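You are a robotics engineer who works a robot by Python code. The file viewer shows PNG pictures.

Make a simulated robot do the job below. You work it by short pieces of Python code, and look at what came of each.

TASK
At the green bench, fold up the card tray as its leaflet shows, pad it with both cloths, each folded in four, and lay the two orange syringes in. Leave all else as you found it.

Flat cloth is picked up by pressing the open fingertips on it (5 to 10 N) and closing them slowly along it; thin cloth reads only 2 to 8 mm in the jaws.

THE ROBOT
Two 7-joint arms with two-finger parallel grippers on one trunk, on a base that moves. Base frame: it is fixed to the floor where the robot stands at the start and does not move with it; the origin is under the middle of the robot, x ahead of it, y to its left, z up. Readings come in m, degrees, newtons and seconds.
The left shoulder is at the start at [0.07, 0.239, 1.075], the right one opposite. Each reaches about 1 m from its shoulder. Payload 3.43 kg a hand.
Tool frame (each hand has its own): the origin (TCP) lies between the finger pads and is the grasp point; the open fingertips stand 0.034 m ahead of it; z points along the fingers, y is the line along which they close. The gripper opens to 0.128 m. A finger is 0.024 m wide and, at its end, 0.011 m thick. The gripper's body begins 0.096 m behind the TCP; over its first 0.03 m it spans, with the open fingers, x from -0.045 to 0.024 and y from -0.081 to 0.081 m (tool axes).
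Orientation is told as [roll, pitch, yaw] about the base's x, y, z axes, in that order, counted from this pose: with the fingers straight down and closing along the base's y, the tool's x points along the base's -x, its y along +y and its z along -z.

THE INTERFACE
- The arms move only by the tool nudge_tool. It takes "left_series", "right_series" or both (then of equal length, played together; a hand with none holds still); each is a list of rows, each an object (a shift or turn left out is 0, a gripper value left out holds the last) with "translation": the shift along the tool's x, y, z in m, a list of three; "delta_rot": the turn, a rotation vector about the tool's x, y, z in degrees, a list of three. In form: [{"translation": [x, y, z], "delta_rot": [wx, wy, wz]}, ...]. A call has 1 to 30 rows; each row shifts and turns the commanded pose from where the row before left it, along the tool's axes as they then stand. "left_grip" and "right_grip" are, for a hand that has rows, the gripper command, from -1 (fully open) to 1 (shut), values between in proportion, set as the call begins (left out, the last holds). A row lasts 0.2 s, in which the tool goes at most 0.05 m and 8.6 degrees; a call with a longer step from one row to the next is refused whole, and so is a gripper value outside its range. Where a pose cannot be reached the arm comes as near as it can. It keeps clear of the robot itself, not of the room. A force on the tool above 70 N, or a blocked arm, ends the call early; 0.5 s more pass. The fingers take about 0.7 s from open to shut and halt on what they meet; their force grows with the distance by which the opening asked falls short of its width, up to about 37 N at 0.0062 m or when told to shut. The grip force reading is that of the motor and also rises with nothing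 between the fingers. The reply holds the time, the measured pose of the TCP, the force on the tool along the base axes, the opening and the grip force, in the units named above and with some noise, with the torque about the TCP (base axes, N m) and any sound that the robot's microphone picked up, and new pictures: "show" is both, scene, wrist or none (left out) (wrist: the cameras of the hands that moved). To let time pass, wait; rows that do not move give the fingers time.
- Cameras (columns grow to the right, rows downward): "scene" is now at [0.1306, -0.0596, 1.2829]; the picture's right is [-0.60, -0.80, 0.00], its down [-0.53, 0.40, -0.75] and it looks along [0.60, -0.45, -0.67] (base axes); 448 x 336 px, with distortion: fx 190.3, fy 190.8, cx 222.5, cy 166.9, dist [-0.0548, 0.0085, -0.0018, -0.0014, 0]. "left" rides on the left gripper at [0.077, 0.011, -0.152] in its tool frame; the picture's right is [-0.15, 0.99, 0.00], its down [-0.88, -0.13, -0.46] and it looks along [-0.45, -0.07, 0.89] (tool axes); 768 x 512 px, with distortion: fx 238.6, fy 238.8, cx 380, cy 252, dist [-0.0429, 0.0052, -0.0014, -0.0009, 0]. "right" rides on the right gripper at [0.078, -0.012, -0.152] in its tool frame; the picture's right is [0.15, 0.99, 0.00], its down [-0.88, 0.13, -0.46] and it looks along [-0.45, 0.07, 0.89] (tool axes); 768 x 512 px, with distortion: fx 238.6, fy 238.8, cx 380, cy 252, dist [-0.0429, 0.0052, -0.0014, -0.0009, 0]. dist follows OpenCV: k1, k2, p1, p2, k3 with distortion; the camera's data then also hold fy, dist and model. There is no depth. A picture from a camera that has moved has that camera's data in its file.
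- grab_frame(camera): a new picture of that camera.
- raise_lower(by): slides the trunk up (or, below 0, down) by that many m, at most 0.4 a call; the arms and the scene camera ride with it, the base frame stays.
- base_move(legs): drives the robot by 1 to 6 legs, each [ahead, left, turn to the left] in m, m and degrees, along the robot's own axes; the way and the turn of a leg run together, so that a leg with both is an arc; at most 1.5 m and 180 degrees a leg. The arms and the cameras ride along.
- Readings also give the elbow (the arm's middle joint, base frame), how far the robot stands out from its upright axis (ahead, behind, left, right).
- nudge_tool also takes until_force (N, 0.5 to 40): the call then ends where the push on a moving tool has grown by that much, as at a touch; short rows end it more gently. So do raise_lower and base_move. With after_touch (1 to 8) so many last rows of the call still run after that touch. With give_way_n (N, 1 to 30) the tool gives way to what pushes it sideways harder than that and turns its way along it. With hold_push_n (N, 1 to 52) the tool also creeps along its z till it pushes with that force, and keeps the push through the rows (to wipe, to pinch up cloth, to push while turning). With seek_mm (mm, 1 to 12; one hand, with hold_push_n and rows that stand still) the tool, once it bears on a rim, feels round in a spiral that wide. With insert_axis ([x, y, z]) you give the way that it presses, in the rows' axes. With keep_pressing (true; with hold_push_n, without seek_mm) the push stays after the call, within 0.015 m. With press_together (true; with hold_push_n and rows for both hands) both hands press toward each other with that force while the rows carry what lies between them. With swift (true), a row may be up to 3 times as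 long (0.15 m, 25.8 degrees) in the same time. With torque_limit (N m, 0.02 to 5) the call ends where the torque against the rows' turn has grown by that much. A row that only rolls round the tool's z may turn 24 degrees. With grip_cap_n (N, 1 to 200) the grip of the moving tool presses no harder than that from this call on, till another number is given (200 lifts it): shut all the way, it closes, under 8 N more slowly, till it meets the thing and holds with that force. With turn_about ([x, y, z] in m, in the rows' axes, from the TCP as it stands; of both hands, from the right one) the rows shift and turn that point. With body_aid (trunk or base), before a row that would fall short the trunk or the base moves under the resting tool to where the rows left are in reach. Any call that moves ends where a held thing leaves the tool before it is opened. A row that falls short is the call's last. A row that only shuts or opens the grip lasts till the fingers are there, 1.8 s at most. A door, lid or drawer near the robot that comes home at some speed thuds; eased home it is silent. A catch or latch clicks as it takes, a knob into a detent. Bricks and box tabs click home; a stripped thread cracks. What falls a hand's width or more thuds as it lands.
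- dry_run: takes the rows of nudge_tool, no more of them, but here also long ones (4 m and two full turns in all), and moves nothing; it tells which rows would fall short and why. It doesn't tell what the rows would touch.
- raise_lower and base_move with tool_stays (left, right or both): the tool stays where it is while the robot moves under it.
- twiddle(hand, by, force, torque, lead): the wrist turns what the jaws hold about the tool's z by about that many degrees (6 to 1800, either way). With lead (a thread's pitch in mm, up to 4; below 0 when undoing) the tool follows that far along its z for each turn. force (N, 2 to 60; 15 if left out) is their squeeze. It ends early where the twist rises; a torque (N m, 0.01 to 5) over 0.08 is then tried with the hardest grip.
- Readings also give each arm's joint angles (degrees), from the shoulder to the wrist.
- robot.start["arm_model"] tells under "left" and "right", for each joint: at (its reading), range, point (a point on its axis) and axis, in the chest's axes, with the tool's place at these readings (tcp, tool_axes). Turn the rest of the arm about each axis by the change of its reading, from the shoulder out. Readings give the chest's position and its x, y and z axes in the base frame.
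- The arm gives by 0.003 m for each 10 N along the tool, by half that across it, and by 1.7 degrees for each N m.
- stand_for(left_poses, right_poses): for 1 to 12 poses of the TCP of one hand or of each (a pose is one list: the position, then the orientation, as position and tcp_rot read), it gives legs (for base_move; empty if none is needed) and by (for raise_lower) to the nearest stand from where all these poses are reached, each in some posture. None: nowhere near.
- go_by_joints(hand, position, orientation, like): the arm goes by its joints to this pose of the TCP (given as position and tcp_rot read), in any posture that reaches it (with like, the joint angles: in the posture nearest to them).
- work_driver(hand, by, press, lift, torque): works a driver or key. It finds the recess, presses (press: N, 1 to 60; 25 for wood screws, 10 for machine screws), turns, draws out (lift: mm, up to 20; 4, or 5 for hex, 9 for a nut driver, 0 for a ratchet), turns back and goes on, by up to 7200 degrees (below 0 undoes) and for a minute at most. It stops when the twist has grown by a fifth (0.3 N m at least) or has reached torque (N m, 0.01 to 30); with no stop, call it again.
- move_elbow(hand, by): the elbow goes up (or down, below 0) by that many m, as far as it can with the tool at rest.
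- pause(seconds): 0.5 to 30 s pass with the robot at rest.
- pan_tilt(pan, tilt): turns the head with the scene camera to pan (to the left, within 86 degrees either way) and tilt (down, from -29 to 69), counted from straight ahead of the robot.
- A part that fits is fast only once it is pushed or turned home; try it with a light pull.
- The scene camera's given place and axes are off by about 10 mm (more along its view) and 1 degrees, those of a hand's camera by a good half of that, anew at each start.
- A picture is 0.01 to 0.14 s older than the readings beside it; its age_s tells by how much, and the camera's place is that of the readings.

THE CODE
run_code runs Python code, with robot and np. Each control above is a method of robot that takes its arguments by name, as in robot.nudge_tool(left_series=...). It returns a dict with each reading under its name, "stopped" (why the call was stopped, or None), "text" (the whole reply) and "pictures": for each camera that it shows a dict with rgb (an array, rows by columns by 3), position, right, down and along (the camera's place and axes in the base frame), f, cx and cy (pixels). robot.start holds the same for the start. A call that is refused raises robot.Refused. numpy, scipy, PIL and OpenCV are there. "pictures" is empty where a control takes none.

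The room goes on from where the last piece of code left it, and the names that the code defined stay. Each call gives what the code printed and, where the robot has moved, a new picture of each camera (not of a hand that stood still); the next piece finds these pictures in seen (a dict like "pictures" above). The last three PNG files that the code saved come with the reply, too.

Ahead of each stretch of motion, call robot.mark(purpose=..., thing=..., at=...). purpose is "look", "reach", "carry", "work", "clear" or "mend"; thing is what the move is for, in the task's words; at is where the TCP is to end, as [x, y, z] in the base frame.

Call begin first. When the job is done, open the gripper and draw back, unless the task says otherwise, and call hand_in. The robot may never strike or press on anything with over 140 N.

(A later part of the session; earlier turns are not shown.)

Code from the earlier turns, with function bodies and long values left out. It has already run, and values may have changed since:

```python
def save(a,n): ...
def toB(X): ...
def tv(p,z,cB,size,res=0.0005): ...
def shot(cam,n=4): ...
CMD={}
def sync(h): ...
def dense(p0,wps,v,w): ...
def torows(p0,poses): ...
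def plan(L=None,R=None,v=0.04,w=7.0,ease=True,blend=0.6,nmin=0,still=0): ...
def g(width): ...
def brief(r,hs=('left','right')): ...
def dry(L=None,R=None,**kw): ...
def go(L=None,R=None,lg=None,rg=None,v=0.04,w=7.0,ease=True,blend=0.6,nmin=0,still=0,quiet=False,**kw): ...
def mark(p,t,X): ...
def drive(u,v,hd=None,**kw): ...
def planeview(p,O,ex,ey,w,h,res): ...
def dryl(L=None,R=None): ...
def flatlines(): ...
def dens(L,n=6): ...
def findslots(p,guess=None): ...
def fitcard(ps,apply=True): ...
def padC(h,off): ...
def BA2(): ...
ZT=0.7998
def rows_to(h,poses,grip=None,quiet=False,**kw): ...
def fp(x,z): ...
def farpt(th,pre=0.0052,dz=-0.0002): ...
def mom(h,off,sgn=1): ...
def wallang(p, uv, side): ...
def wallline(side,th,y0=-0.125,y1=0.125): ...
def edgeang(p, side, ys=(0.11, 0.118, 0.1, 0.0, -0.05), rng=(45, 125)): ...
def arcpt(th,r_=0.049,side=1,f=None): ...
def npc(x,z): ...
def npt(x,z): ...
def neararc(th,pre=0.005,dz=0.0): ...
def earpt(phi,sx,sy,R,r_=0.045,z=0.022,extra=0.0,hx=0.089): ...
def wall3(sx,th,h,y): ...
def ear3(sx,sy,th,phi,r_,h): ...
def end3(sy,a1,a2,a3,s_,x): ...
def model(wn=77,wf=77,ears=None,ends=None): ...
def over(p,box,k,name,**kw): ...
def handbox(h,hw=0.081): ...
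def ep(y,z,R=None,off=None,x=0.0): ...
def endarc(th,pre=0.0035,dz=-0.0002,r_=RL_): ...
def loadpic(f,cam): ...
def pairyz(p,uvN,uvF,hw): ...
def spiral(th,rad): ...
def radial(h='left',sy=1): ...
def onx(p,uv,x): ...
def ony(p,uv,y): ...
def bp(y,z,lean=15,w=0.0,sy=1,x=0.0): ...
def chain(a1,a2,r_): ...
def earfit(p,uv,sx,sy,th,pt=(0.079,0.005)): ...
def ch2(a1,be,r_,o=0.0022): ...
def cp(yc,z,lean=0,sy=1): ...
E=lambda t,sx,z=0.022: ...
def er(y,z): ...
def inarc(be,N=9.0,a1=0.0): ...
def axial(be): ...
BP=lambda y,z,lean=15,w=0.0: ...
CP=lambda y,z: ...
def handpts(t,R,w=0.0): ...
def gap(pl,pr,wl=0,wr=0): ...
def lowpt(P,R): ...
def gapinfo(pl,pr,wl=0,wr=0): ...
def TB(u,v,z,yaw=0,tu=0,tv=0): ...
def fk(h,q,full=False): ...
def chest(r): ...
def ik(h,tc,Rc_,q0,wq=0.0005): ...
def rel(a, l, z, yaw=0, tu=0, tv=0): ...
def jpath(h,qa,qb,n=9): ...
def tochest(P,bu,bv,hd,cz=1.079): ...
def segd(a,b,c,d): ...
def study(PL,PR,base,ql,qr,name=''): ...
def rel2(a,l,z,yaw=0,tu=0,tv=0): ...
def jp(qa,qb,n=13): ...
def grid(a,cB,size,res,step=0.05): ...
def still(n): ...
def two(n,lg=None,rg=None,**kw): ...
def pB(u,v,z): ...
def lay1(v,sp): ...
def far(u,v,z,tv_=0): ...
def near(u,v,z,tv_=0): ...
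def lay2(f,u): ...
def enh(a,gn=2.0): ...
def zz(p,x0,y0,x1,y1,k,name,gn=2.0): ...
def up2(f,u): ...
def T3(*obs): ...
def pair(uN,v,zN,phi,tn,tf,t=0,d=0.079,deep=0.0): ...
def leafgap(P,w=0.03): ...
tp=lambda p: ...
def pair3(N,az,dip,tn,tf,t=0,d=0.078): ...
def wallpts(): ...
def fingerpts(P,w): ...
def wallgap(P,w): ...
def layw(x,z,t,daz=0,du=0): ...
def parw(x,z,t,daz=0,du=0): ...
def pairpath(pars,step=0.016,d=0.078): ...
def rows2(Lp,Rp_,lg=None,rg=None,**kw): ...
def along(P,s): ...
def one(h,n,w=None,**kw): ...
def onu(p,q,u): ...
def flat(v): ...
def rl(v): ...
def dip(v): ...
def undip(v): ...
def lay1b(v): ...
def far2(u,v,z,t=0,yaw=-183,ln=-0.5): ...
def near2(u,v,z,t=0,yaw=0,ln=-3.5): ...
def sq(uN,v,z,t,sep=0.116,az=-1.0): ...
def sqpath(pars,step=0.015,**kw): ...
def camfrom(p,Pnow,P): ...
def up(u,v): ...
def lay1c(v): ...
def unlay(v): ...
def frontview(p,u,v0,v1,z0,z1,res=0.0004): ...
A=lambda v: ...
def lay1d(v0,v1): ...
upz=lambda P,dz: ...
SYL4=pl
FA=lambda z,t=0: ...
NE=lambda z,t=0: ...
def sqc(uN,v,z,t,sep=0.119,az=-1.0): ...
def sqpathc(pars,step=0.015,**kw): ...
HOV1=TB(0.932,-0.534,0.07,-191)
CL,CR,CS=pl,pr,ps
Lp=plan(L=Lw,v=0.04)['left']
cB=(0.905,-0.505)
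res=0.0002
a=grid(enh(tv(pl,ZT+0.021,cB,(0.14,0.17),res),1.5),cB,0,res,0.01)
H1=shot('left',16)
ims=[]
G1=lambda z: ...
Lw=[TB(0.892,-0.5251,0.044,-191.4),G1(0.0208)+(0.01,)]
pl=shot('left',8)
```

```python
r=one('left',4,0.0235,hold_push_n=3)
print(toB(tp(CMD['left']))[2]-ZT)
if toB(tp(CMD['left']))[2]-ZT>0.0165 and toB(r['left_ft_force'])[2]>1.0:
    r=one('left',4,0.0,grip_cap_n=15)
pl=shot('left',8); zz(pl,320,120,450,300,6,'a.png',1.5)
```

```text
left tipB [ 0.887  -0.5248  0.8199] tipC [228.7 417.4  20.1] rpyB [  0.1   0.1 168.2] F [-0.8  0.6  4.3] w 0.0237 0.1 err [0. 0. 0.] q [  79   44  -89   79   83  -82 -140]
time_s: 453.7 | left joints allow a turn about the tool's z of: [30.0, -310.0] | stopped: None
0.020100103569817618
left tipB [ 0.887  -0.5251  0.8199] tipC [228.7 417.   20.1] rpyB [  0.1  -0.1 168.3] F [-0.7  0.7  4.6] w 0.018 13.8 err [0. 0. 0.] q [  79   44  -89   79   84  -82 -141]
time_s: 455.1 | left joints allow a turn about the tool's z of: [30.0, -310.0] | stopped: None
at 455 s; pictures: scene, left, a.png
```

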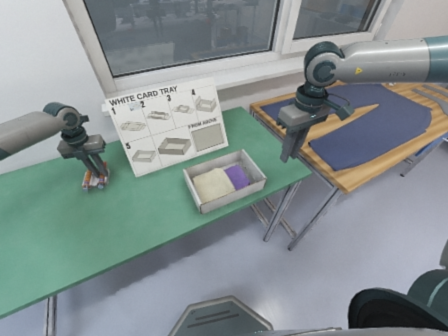

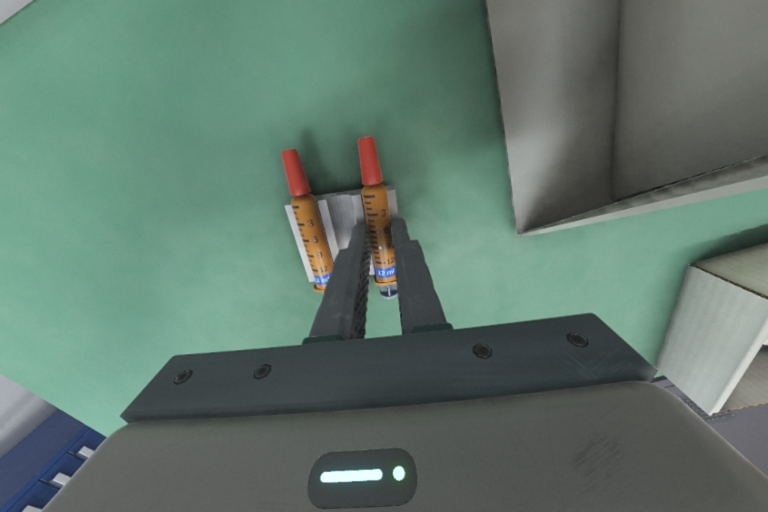

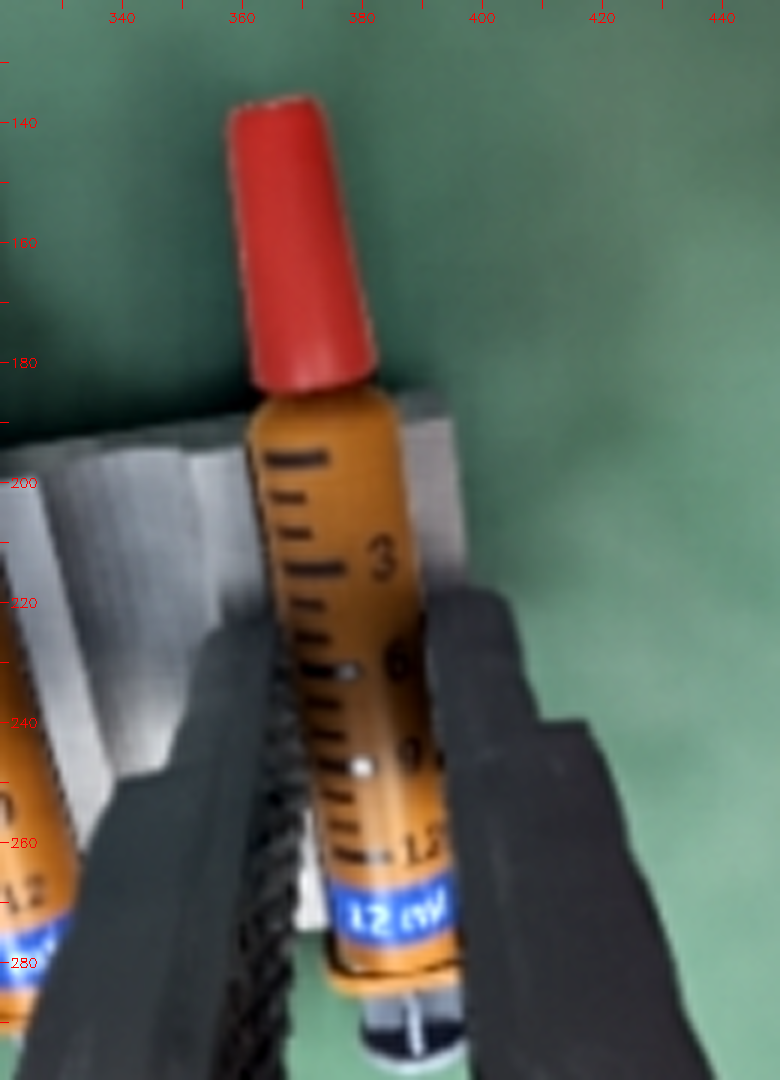

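```python
PUT1=lambda z:TB(0.648,-0.999,z,-181)
mark('carry','orange syringe',PUT1(0.026))
r=go(L=[upz(CMD['left'],0.016)],v=0.004)
pl=shot('left',8); zz(pl,320,120,450,300,6,'a.png',1.5)
```

```text
left tipB [ 0.8871 -0.5247  0.8335] tipC [228.8 417.4  33.7] rpyB [  0.2  -0.1 168.2] F [ 0.5  0.5 -0.7] w 0.018 13.4 err [ 0.1  0.4 -2.4] q [  80   44  -88   80   84  -83 -140]
time_s: 456.5 | left joints allow a turn about the tool's z of: [30.0, -310.0] | stopped: None
at 457 s; pictures: scene, left, a.png
```

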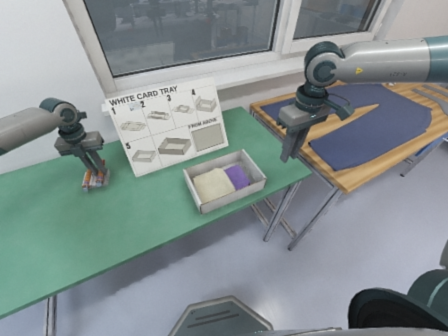

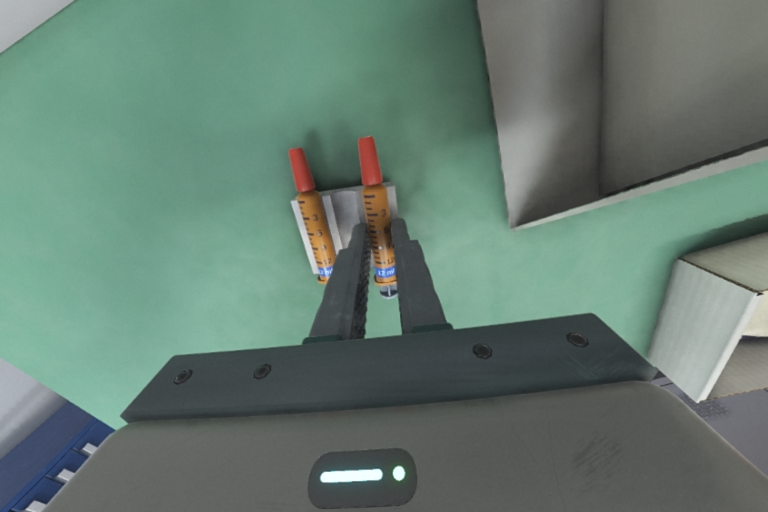

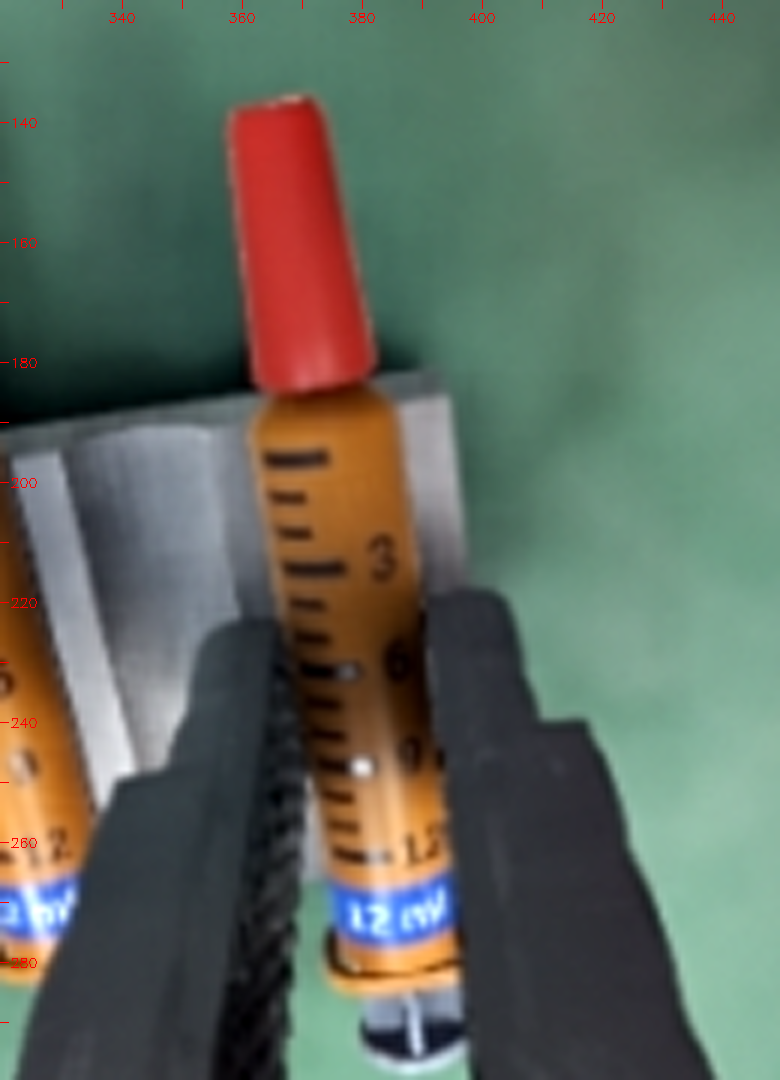

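```python
sync('left')
Lw=[TB(0.85,-0.533,0.075,-190),TB(0.755,-0.62,0.102,-187),TB(0.675,-0.80,0.108,-183),TB(0.649,-0.975,0.102,-181),TB(0.647,-0.999,0.06,-181)+(0.02,)]
Lp=plan(L=Lw,v=0.035)['left']
def syrpts(P): return np.array([toB(tp(P)+P[1][:,0]*s) for s in(0.071,0,-0.06)])-[0,0,ZT]
print(len(Lp),'leaf',round(min(leafgap(a,0.02) for a in Lp),3),'cap-leaf',round(min((0.838+0.57*syrpts(a)[0,2]-syrpts(a)[0,0]) for a in Lp if syrpts(a)[0,1]<-0.62),3),'wall',min(wallgap(a,0.02) for a in Lp),'gap',round(min(gap(a,CMD['right'],0.02,0.024) for a in Lp),3))
print(syrpts(Lp[-1]).round(3))
t=robot.dry_run(left_series=torows(CMD['left'],Lp))['text']; print(t)
assert 'every row' in t
r=go(L=Lw,v=0.035)
pl=shot('left',8); pr=shot('right',8)
zz(pl,270,120,490,320,5,'a.png',1.5); zz(pr,370,190,570,350,5,'b.png',1.5)
cB=(0.655,-0.96); res=0.0003
save(grid(enh(tv(pl,ZT+0.015,cB,(0.24,0.19),res),2),cB,0,res,0.02),'tv.png')
```

```text
20 leaf 0.059 cap-leaf 0.068 wall 0.0414 gap 0.038
[[ 0.718 -1.     0.06 ]
 [ 0.647 -0.999  0.06 ]
 [ 0.587 -0.998  0.06 ]]
every row is in reach
left tipB [ 0.648  -0.9998  0.8581] tipC [ -2.9 -61.3  58.3] rpyB [  0.1  -0.1 179. ] F [0.1 0.2 0.6] w 0.018 13.8 err [ 1.1 -0.8 -1.7] q [ 82  -8 -90  71  82 -89 -87]
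time_s: 461.9 | left joints allow a turn about the tool's z of: [80.0, -270.0] | stopped: None
at 462 s; pictures: scene, left, a.png, b.png, tv.png
```

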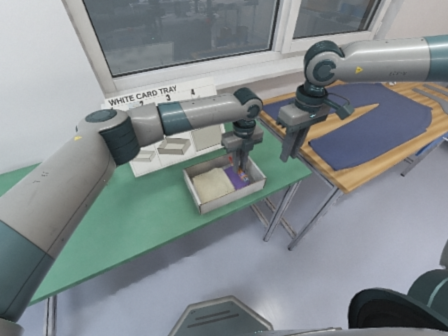

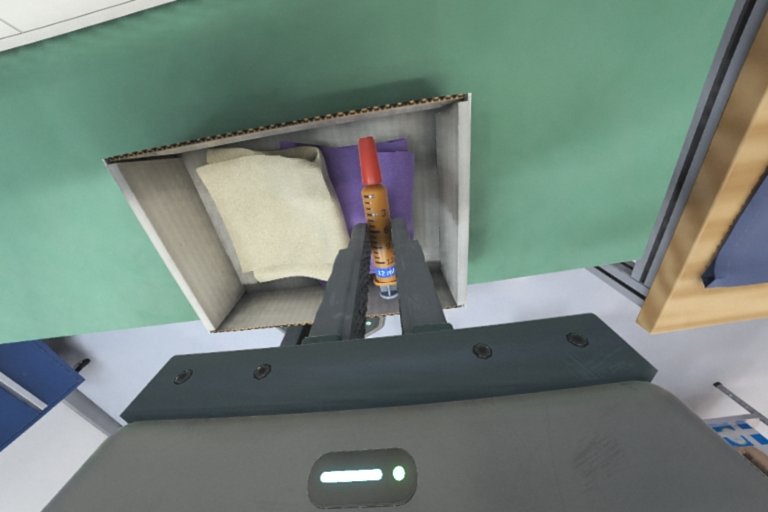

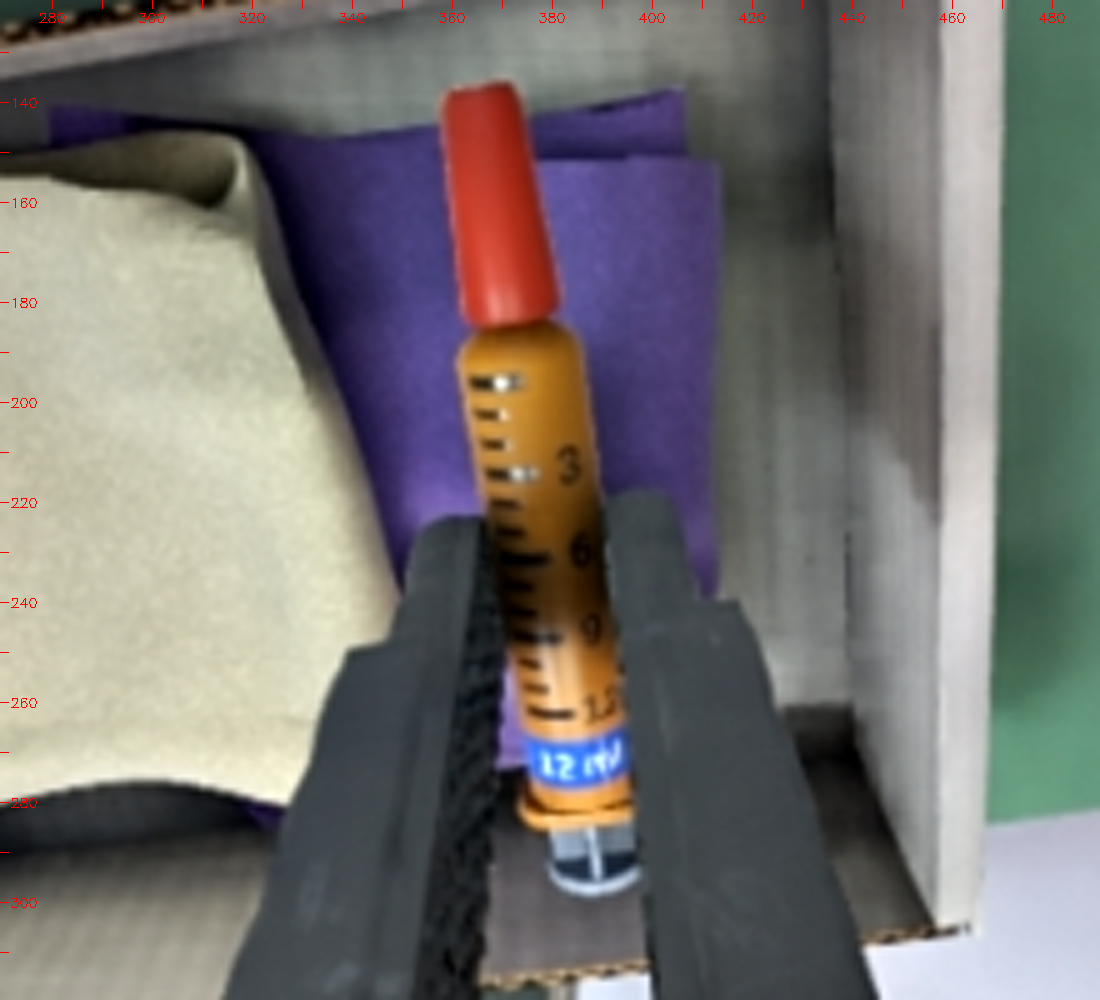

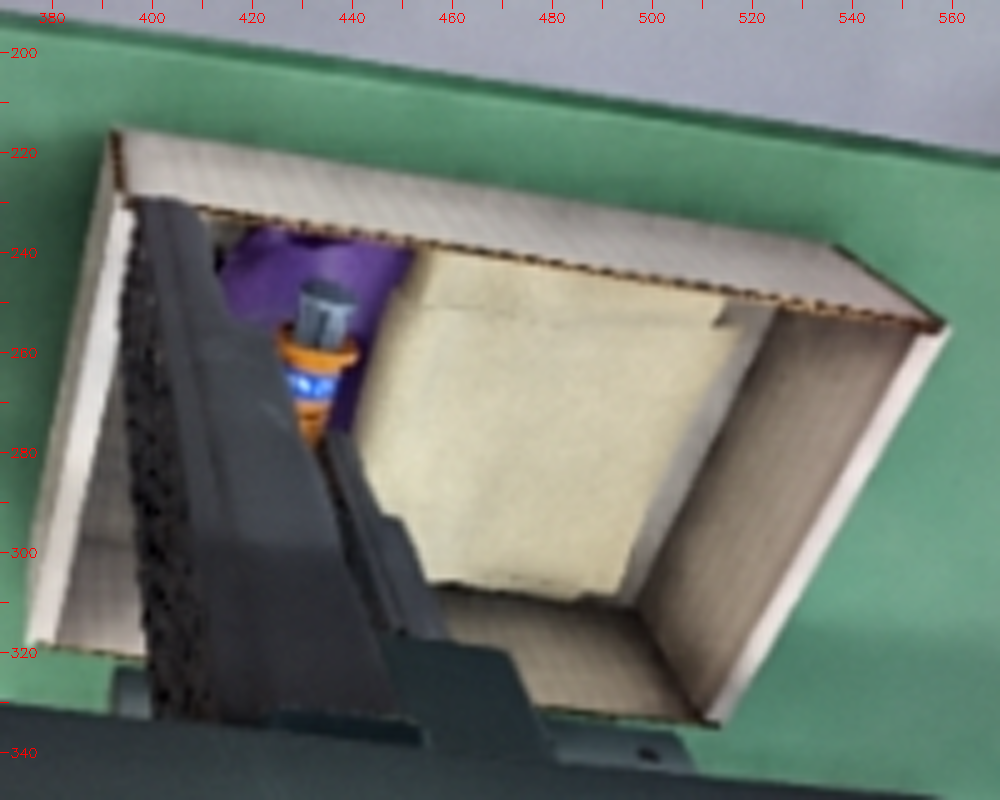

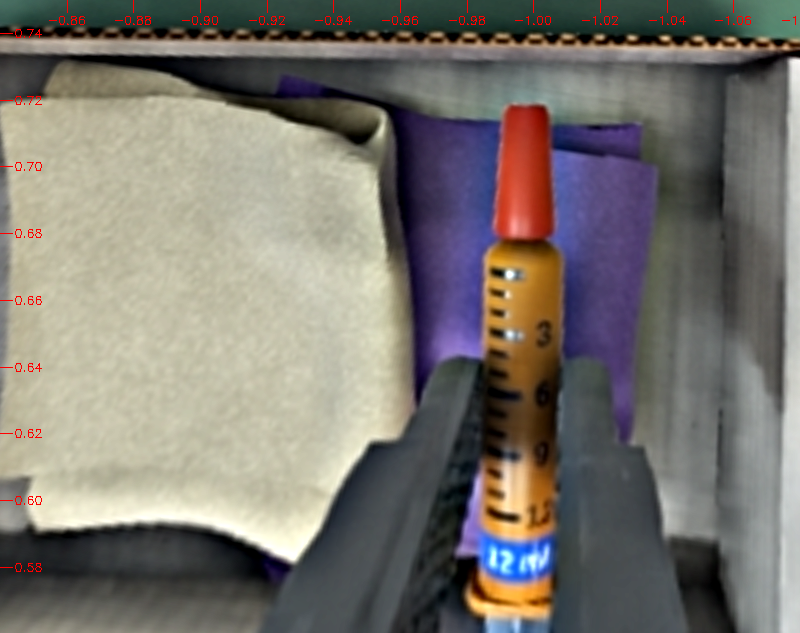

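```python
sync('left')
r=go(L=[TB(0.648,-0.996,0.034,-181)+(0.012,),TB(0.648,-0.996,0.0205,-181)+(0.006,)],v=0.012)
pl=shot('left',8); zz(pl,270,120,490,320,5,'a.png',1.5)
```

```text
left tipB [ 0.6486 -0.9957  0.8206] tipC [ -2.4 -57.2  20.8] rpyB [ -0.4   0.  179. ] F [0.5 1.3 0.7] w 0.018 13.0 err [0.6 0.  0.3] q [ 79  -8 -92  70  80 -86 -87]
time_s: 463.5 | left joints allow a turn about the tool's z of: [80.0, -280.0] | stopped: None
at 464 s; pictures: scene, left, a.png
```

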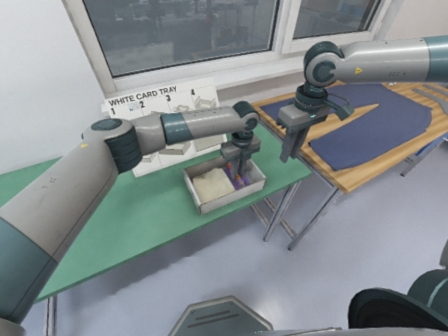

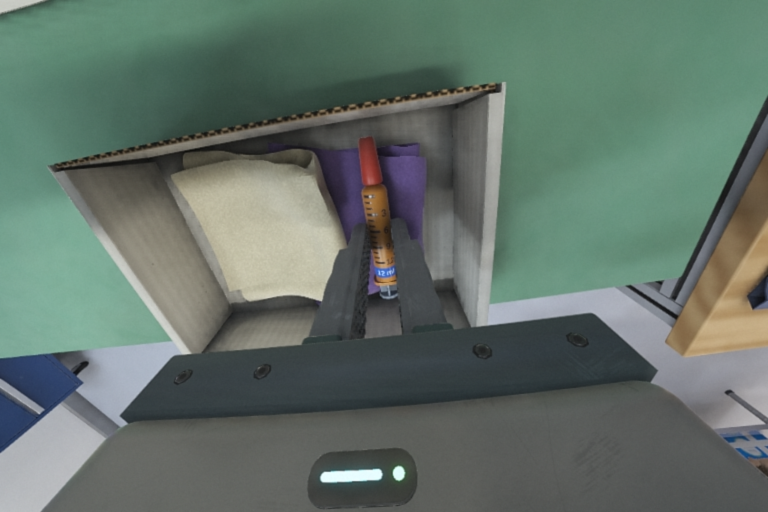

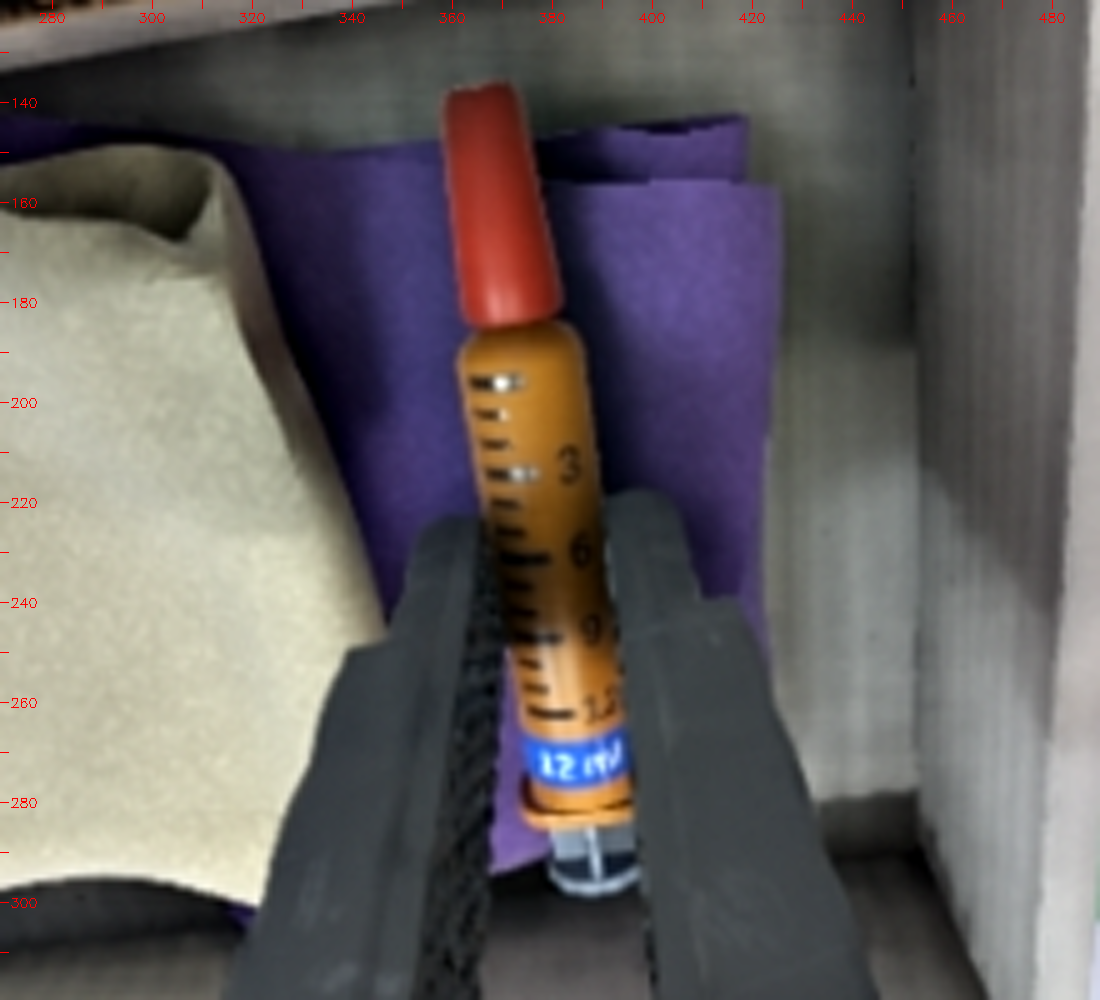

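```python
sync('left'); P0=CMD['left']
HOV2=TB(0.898,-0.4706,0.04,-191.4)
Lw=[upz(P0,-0.002)+(0.001,),upz(P0,0.02)+(0.012,),TB(0.65,-0.985,0.10,-181),TB(0.68,-0.80,0.11,-183),TB(0.76,-0.60,0.10,-187),TB(0.87,-0.48,0.075,-191),HOV2+(0.02,)]
Lp=plan(L=Lw,v=0.04)['left']
print(len(Lp),'leaf',round(min(leafgap(a,0.027) for a in Lp),3),'wall',min(wallgap(a,0.027) for a in Lp),'gap',round(min(gap(a,CMD['right'],0.027,0.024) for a in Lp),3))
print([(toB(tp(a))-[0,0,ZT]).round(3).tolist() for a in Lp[:9]])
t=robot.dry_run(left_series=torows(CMD['left'],Lp))['text']; print(t)
assert 'every row' in t
mark('reach','orange syringe',TB(0.898,-0.4706,0.02,-191.4))
r=go(L=Lw,lg=0.027,v=0.04,grip_cap_n=200)
pl=shot('left',8); pr=shot('right',8); ps=shot('scene',8)
zz(ps,170,130,280,225,8,'c.png',1.5)
cB=(0.90,-0.485); save(grid(enh(tv(pl,ZT+0.0215,cB,(0.12,0.16),0.0002),1.5),cB,0,0.0002,0.01),'tv.png')
zz(pl,320,120,450,300,6,'a.png',1.5)
```

```text
23 leaf 0.083 wall 0.0353 gap 0.042
[[0.649, -0.996, 0.02], [0.649, -0.996, 0.019], [0.649, -0.996, 0.025], [0.649, -0.995, 0.037], [0.649, -0.991, 0.066], [0.651, -0.977, 0.096], [0.657, -0.941, 0.102], [0.663, -0.902, 0.104], [0.67, -0.863, 0.107]]
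every row is in reach
left tipB [ 0.8961 -0.4694  0.8389] tipC [236.9 472.9  39.1] rpyB [  0.    0.1 168.8] F [-0.1 -0.1 -0.1] w 0.027 0.1 err [-2.   1.2 -0.9] q [  80   49  -87   79   84  -84 -146]
time_s: 469.7 | left joints allow a turn about the tool's z of: [20.0, -320.0] | stopped: None
at 470 s; pictures: scene, left, c.png, tv.png, a.png
```

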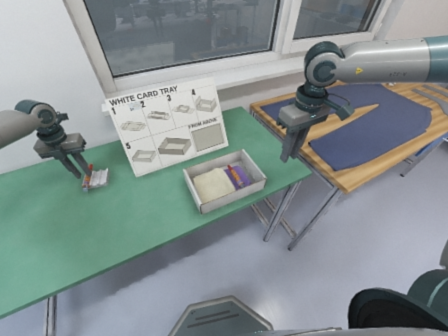

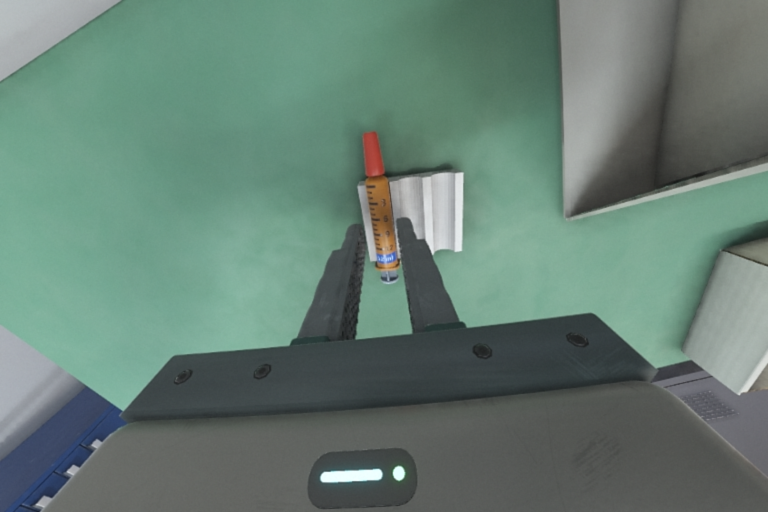

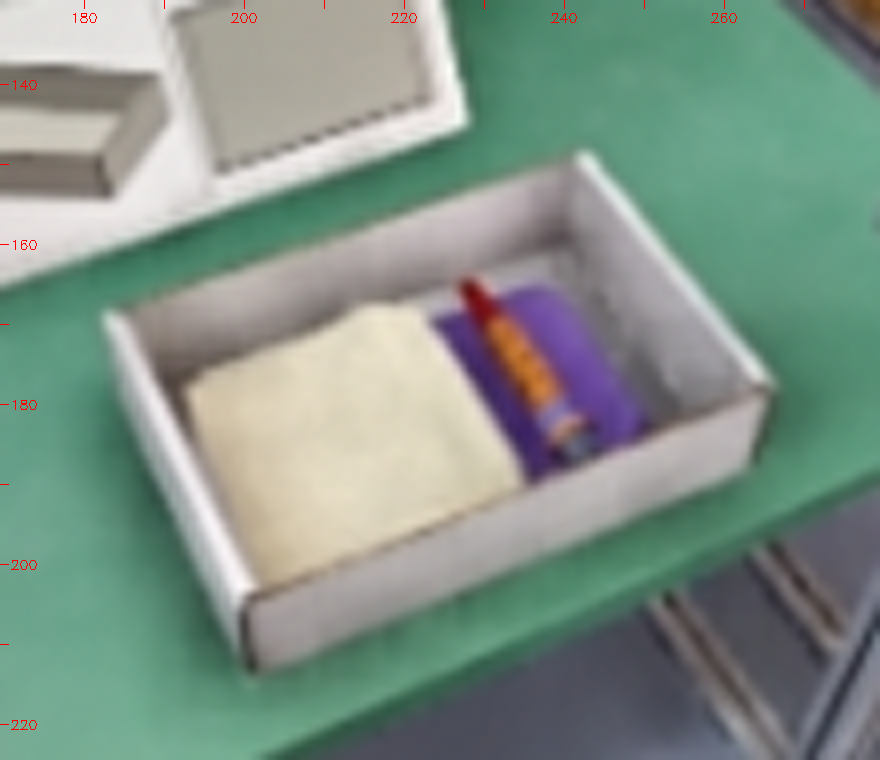

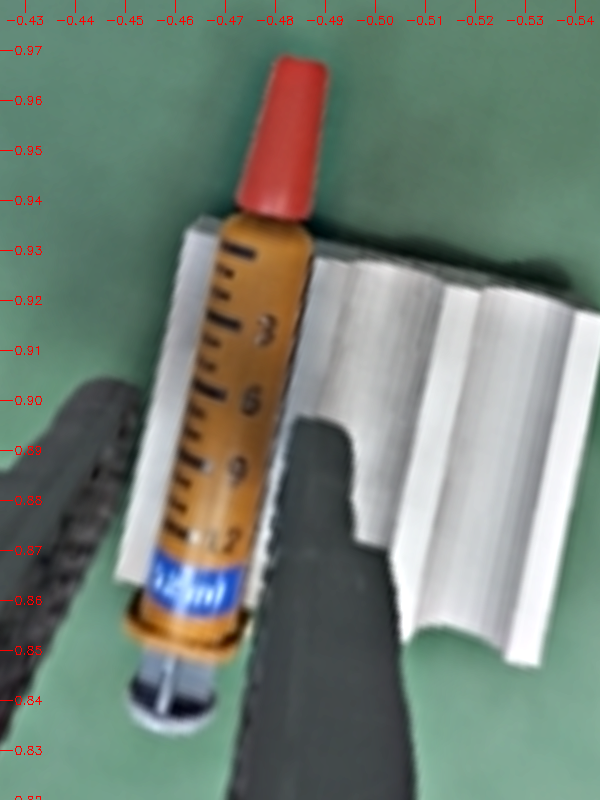

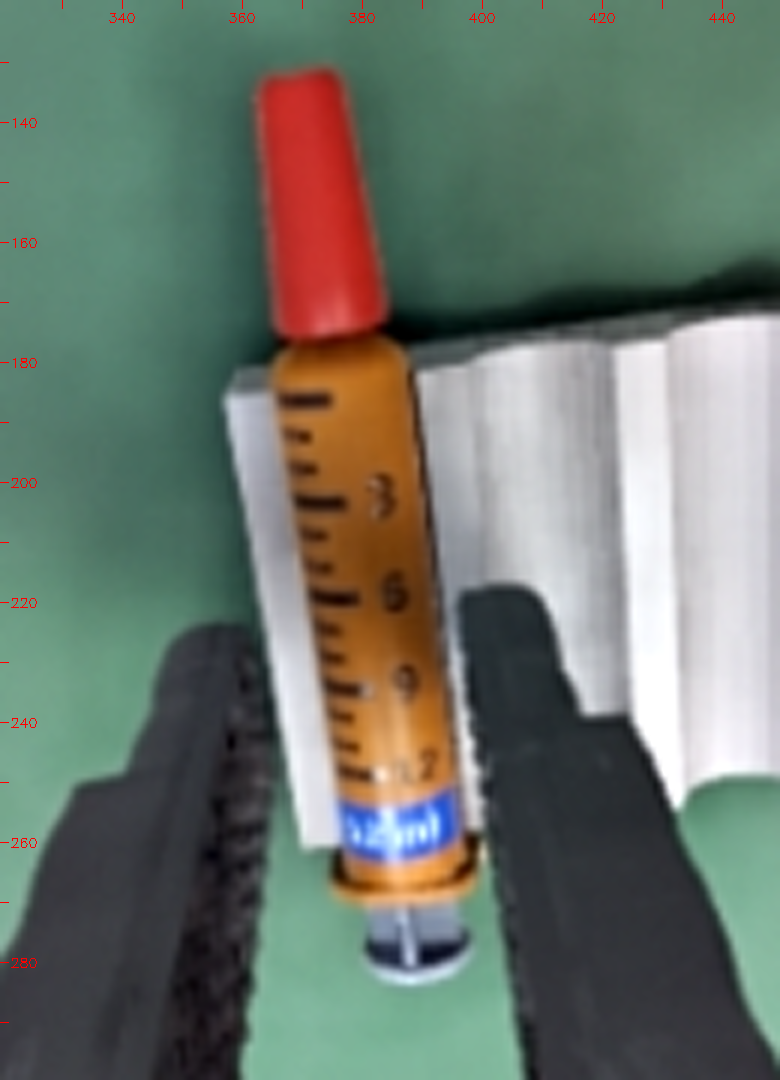

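```python
sync('left')
G2=lambda z:TB(0.898,-0.472,z,-191.6)
r=go(L=[G2(0.032)+(0.008,),G2(0.0208)+(0.007,)],lg=0.0238,v=0.008)
r=one('left',2,hold_push_n=3)
z=toB(tp(CMD['left']))[2]-ZT; print(z)
if 0.0185<z<0.0207 and toB(r['left_ft_force'])[2]>1.0:
    r=one('left',4,0.0,grip_cap_n=15)
    if 0.017<r['left_grip_width']<0.019:
        PUT2=lambda z:TB(0.653,-0.875,z,-181)
        mark('carry','orange syringe',PUT2(0.02))
        r=go(L=[upz(CMD['left'],0.016)],v=0.005)
pl=shot('left',8); zz(pl,320,120,450,300,6,'a.png',1.5)
```

```text
left tipB [ 0.898  -0.4719  0.8213] tipC [238.9 470.4  21.5] rpyB [  0.    0.  168.3] F [-0.6  0.9  0.3] w 0.024 0.1 err [0.  0.1 0.7] q [  78   48  -87   77   84  -82 -146]
time_s: 470.8 | left joints allow a turn about the tool's z of: [20.0, -320.0] | stopped: None
left tipB [ 0.8979 -0.4724  0.82  ] tipC [238.8 469.9  20.2] rpyB [  0.    0.  168.3] F [-1.  -0.1  2.1] w 0.024 0.1 err [0. 0. 0.] q [  78   48  -87   77   84  -82 -146]
time_s: 471.6 | left joints allow a turn about the tool's z of: [20.0, -320.0] | stopped: None
0.020199999999999996
left tipB [ 0.8979 -0.4726  0.8199] tipC [238.8 469.7  20.1] rpyB [  0.2  -0.1 168.3] F [-0.8 -0.4  3.3] w 0.018 13.4 err [0. 0. 0.] q [  78   48  -87   77   84  -82 -147]
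time_s: 473.0 | left joints allow a turn about the tool's z of: [20.0, -320.0] | stopped: None
left tipB [ 0.898  -0.4719  0.835 ] tipC [238.8 470.4  35.2] rpyB [  0.1  -0.1 168.3] F [ 0.3  0.2 -1.1] w 0.018 13.7 err [ 0.   0.6 -0.9] q [  79   48  -87   78   84  -84 -146]
time_s: 474.5 | left joints allow a turn about the tool's z of: [20.0, -320.0] | stopped: None
at 474 s; pictures: scene, left, a.png
```

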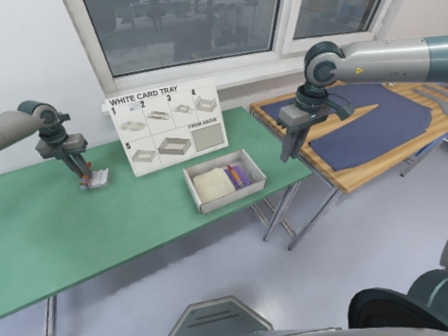

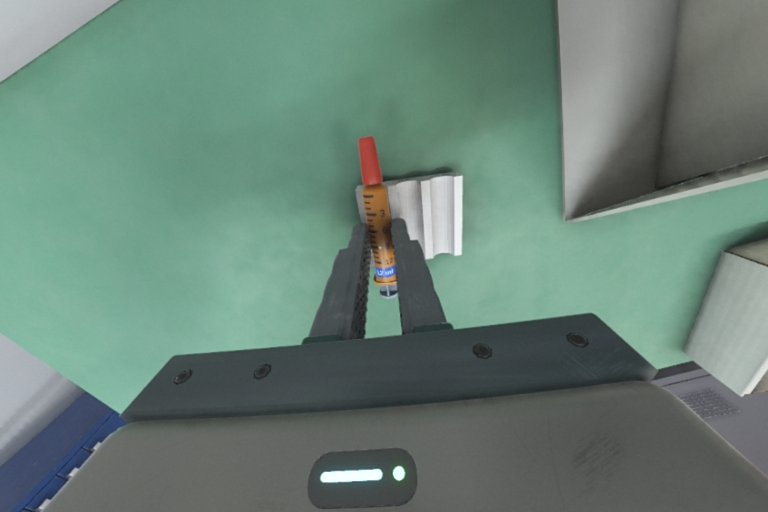

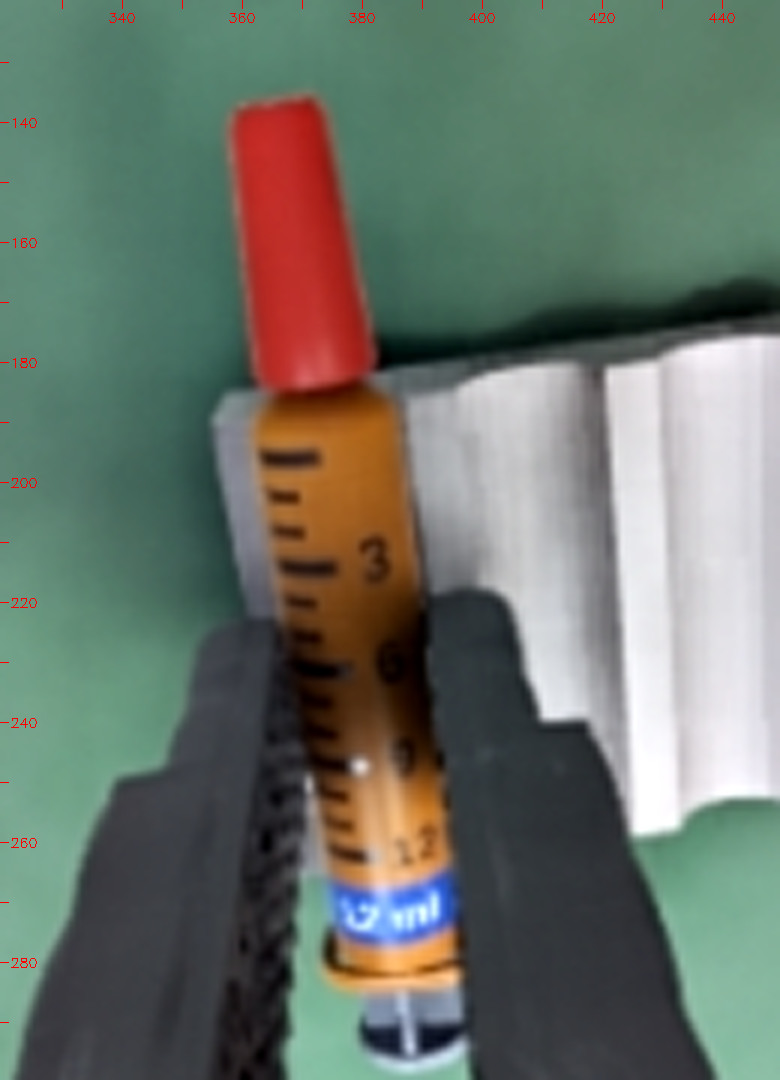

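```python
sync('left')
Lw=[TB(0.865,-0.485,0.072,-190.5),TB(0.76,-0.60,0.102,-187),TB(0.675,-0.77,0.108,-183),TB(0.654,-0.865,0.10,-181),TB(0.653,-0.879,0.05,-181)+(0.02,),TB(0.653,-0.879,0.0195,-181)+(0.008,)]
Lp=plan(L=Lw,v=0.035)['left']
print(len(Lp),'leaf',round(min(leafgap(a,0.02) for a in Lp),3),'cap-leaf',round(min((0.838+0.57*syrpts(a)[0,2]-syrpts(a)[0,0]) for a in Lp if syrpts(a)[0,1]<-0.62),3),'wall',min(wallgap(a,0.02) for a in Lp),'gap',round(min(gap(a,CMD['right'],0.02,0.024) for a in Lp),3))
print([(toB(tp(a))-[0,0,ZT]).round(3).tolist() for a in Lp[-13:]])
t=robot.dry_run(left_series=torows(CMD['left'],Lp))['text']; print(t)
assert 'every row' in t
r=go(L=Lw,v=0.035)
pl=shot('left',8); pr=shot('right',8)
zz(pl,280,90,600,330,3,'a.png',1.5); zz(pr,370,190,570,350,5,'b.png',1.5)
```

```text
22 leaf 0.082 cap-leaf 0.072 wall 0.033 gap 0.122
[[0.708, -0.704, 0.106], [0.692, -0.735, 0.107], [0.678, -0.766, 0.107], [0.669, -0.799, 0.106], [0.661, -0.832, 0.103], [0.655, -0.861, 0.097], [0.654, -0.87, 0.081], [0.653, -0.876, 0.062], [0.653, -0.879, 0.047], [0.653, -0.879, 0.039], [0.653, -0.879, 0.031], [0.653, -0.879, 0.023], [0.653, -0.879, 0.019]]
every row is in reach
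left tipB [ 0.6528 -0.8797  0.8187] tipC [ 0.  58.9 18.9] rpyB [  0.3  -0.  179.2] F [0.2 1.  0.2] w 0.018 13.8 err [-0.2 -0.5 -0.6] q [ 77   9 -90  93  77 -88 -81]
time_s: 480.0 | left joints allow a turn about the tool's z of: [90.0, -260.0] | stopped: None
at 480 s; pictures: scene, left, a.png, b.png
```

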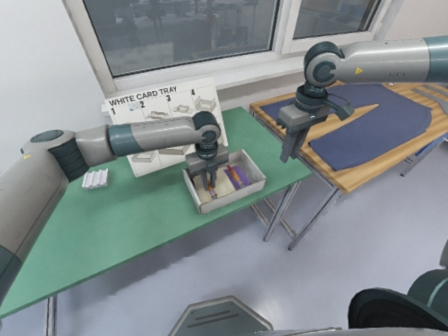

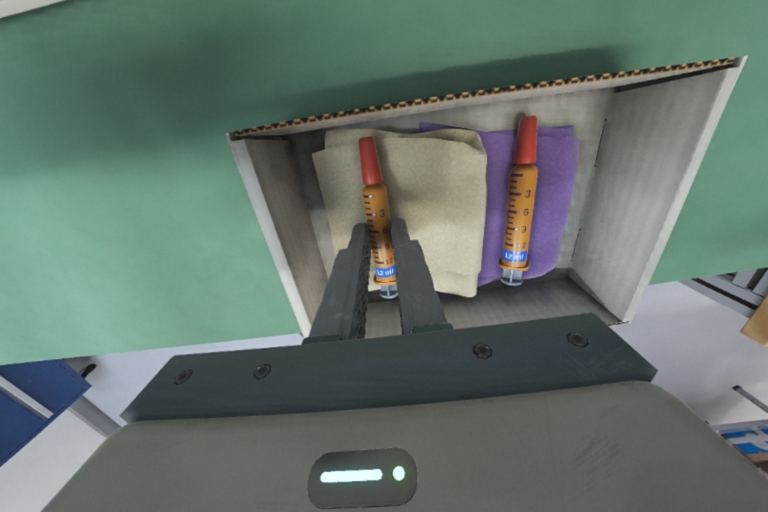

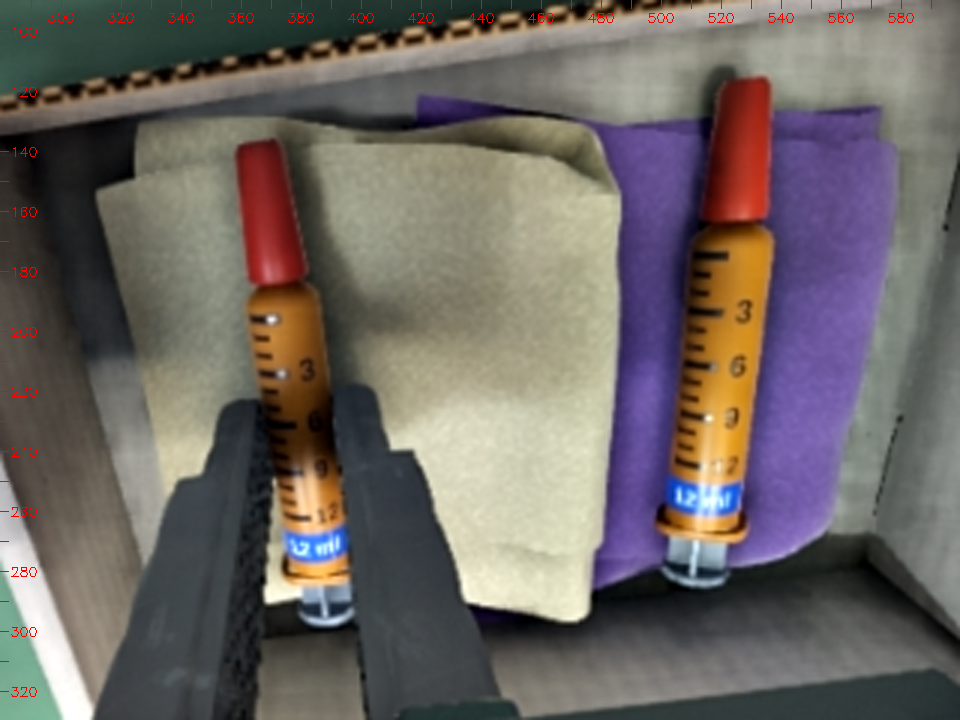

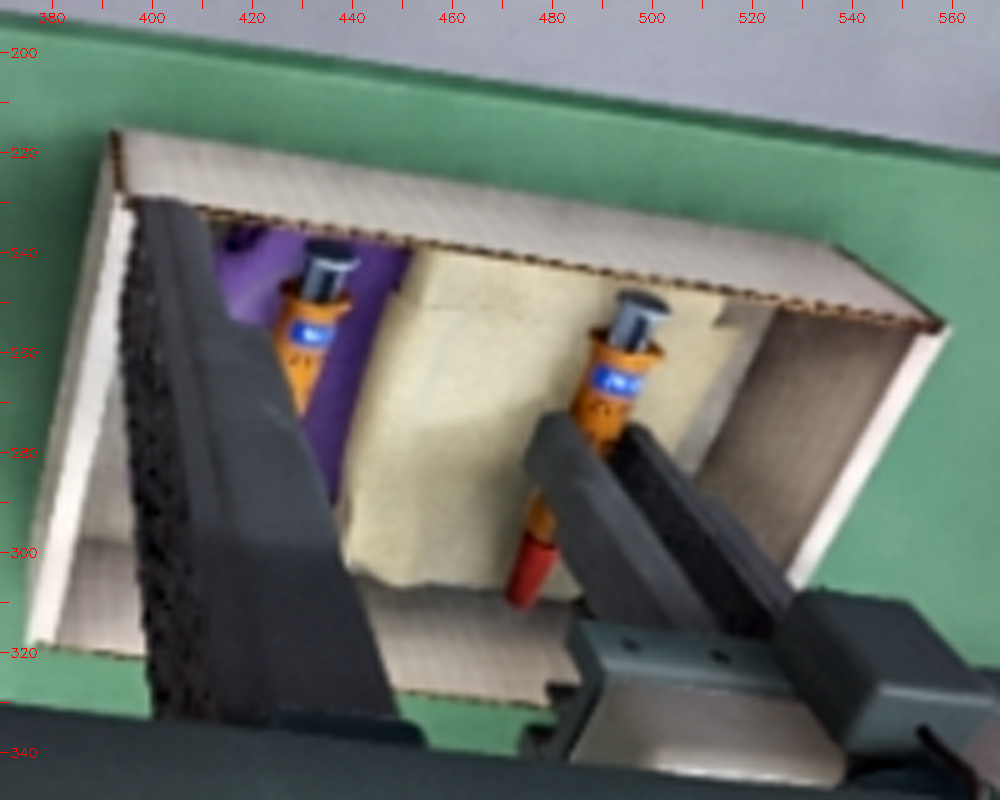

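```python
sync('left'); P0=CMD['left']
END=TB(0.60,-0.73,0.19,-181)
Lw=[upz(P0,-0.0015)+(0.0007,),upz(P0,0.02)+(0.012,),TB(0.65,-0.872,0.10,-181),END]
Lp=plan(L=Lw,v=0.035)['left']
t=robot.dry_run(left_series=torows(CMD['left'],Lp))['text']; print(t,min(wallgap(a,0.027) for a in Lp))
assert 'every row' in t
mark('clear','orange syringe',END)
r=go(L=Lw,lg=0.027,v=0.035,grip_cap_n=200)
pl=shot('left',8); pr=shot('right',8); ps=shot('scene',8)
cB=(0.655,-0.94); res=0.0004
a=grid(enh(tv(pl,ZT+0.015,cB,(0.30,0.20),res),1.5),cB,0,res,0.02)
b=grid(enh(tv(pr,ZT+0.015,cB,(0.30,0.20),res),1.5),cB,0,res,0.02)
save(np.vstack([a,b]),'tv.png'); zz(ps,170,130,280,225,8,'c.png',1.5)
```

```text
every row is in reach 0.03
left tipB [ 0.6006 -0.7302  0.9899] tipC [-54.5 207.5 190.1] rpyB [ -0.2   0.3 179.1] F [0.4 0.  0. ] w 0.027 0.0 err [ 0.4 -0.3  0.1] q [ 90  27 -80 123  95 -98 -69]
time_s: 483.2 | left joints allow a turn about the tool's z of: [100.0, -240.0] | stopped: None
at 483 s; pictures: scene, left, tv.png, c.png
```

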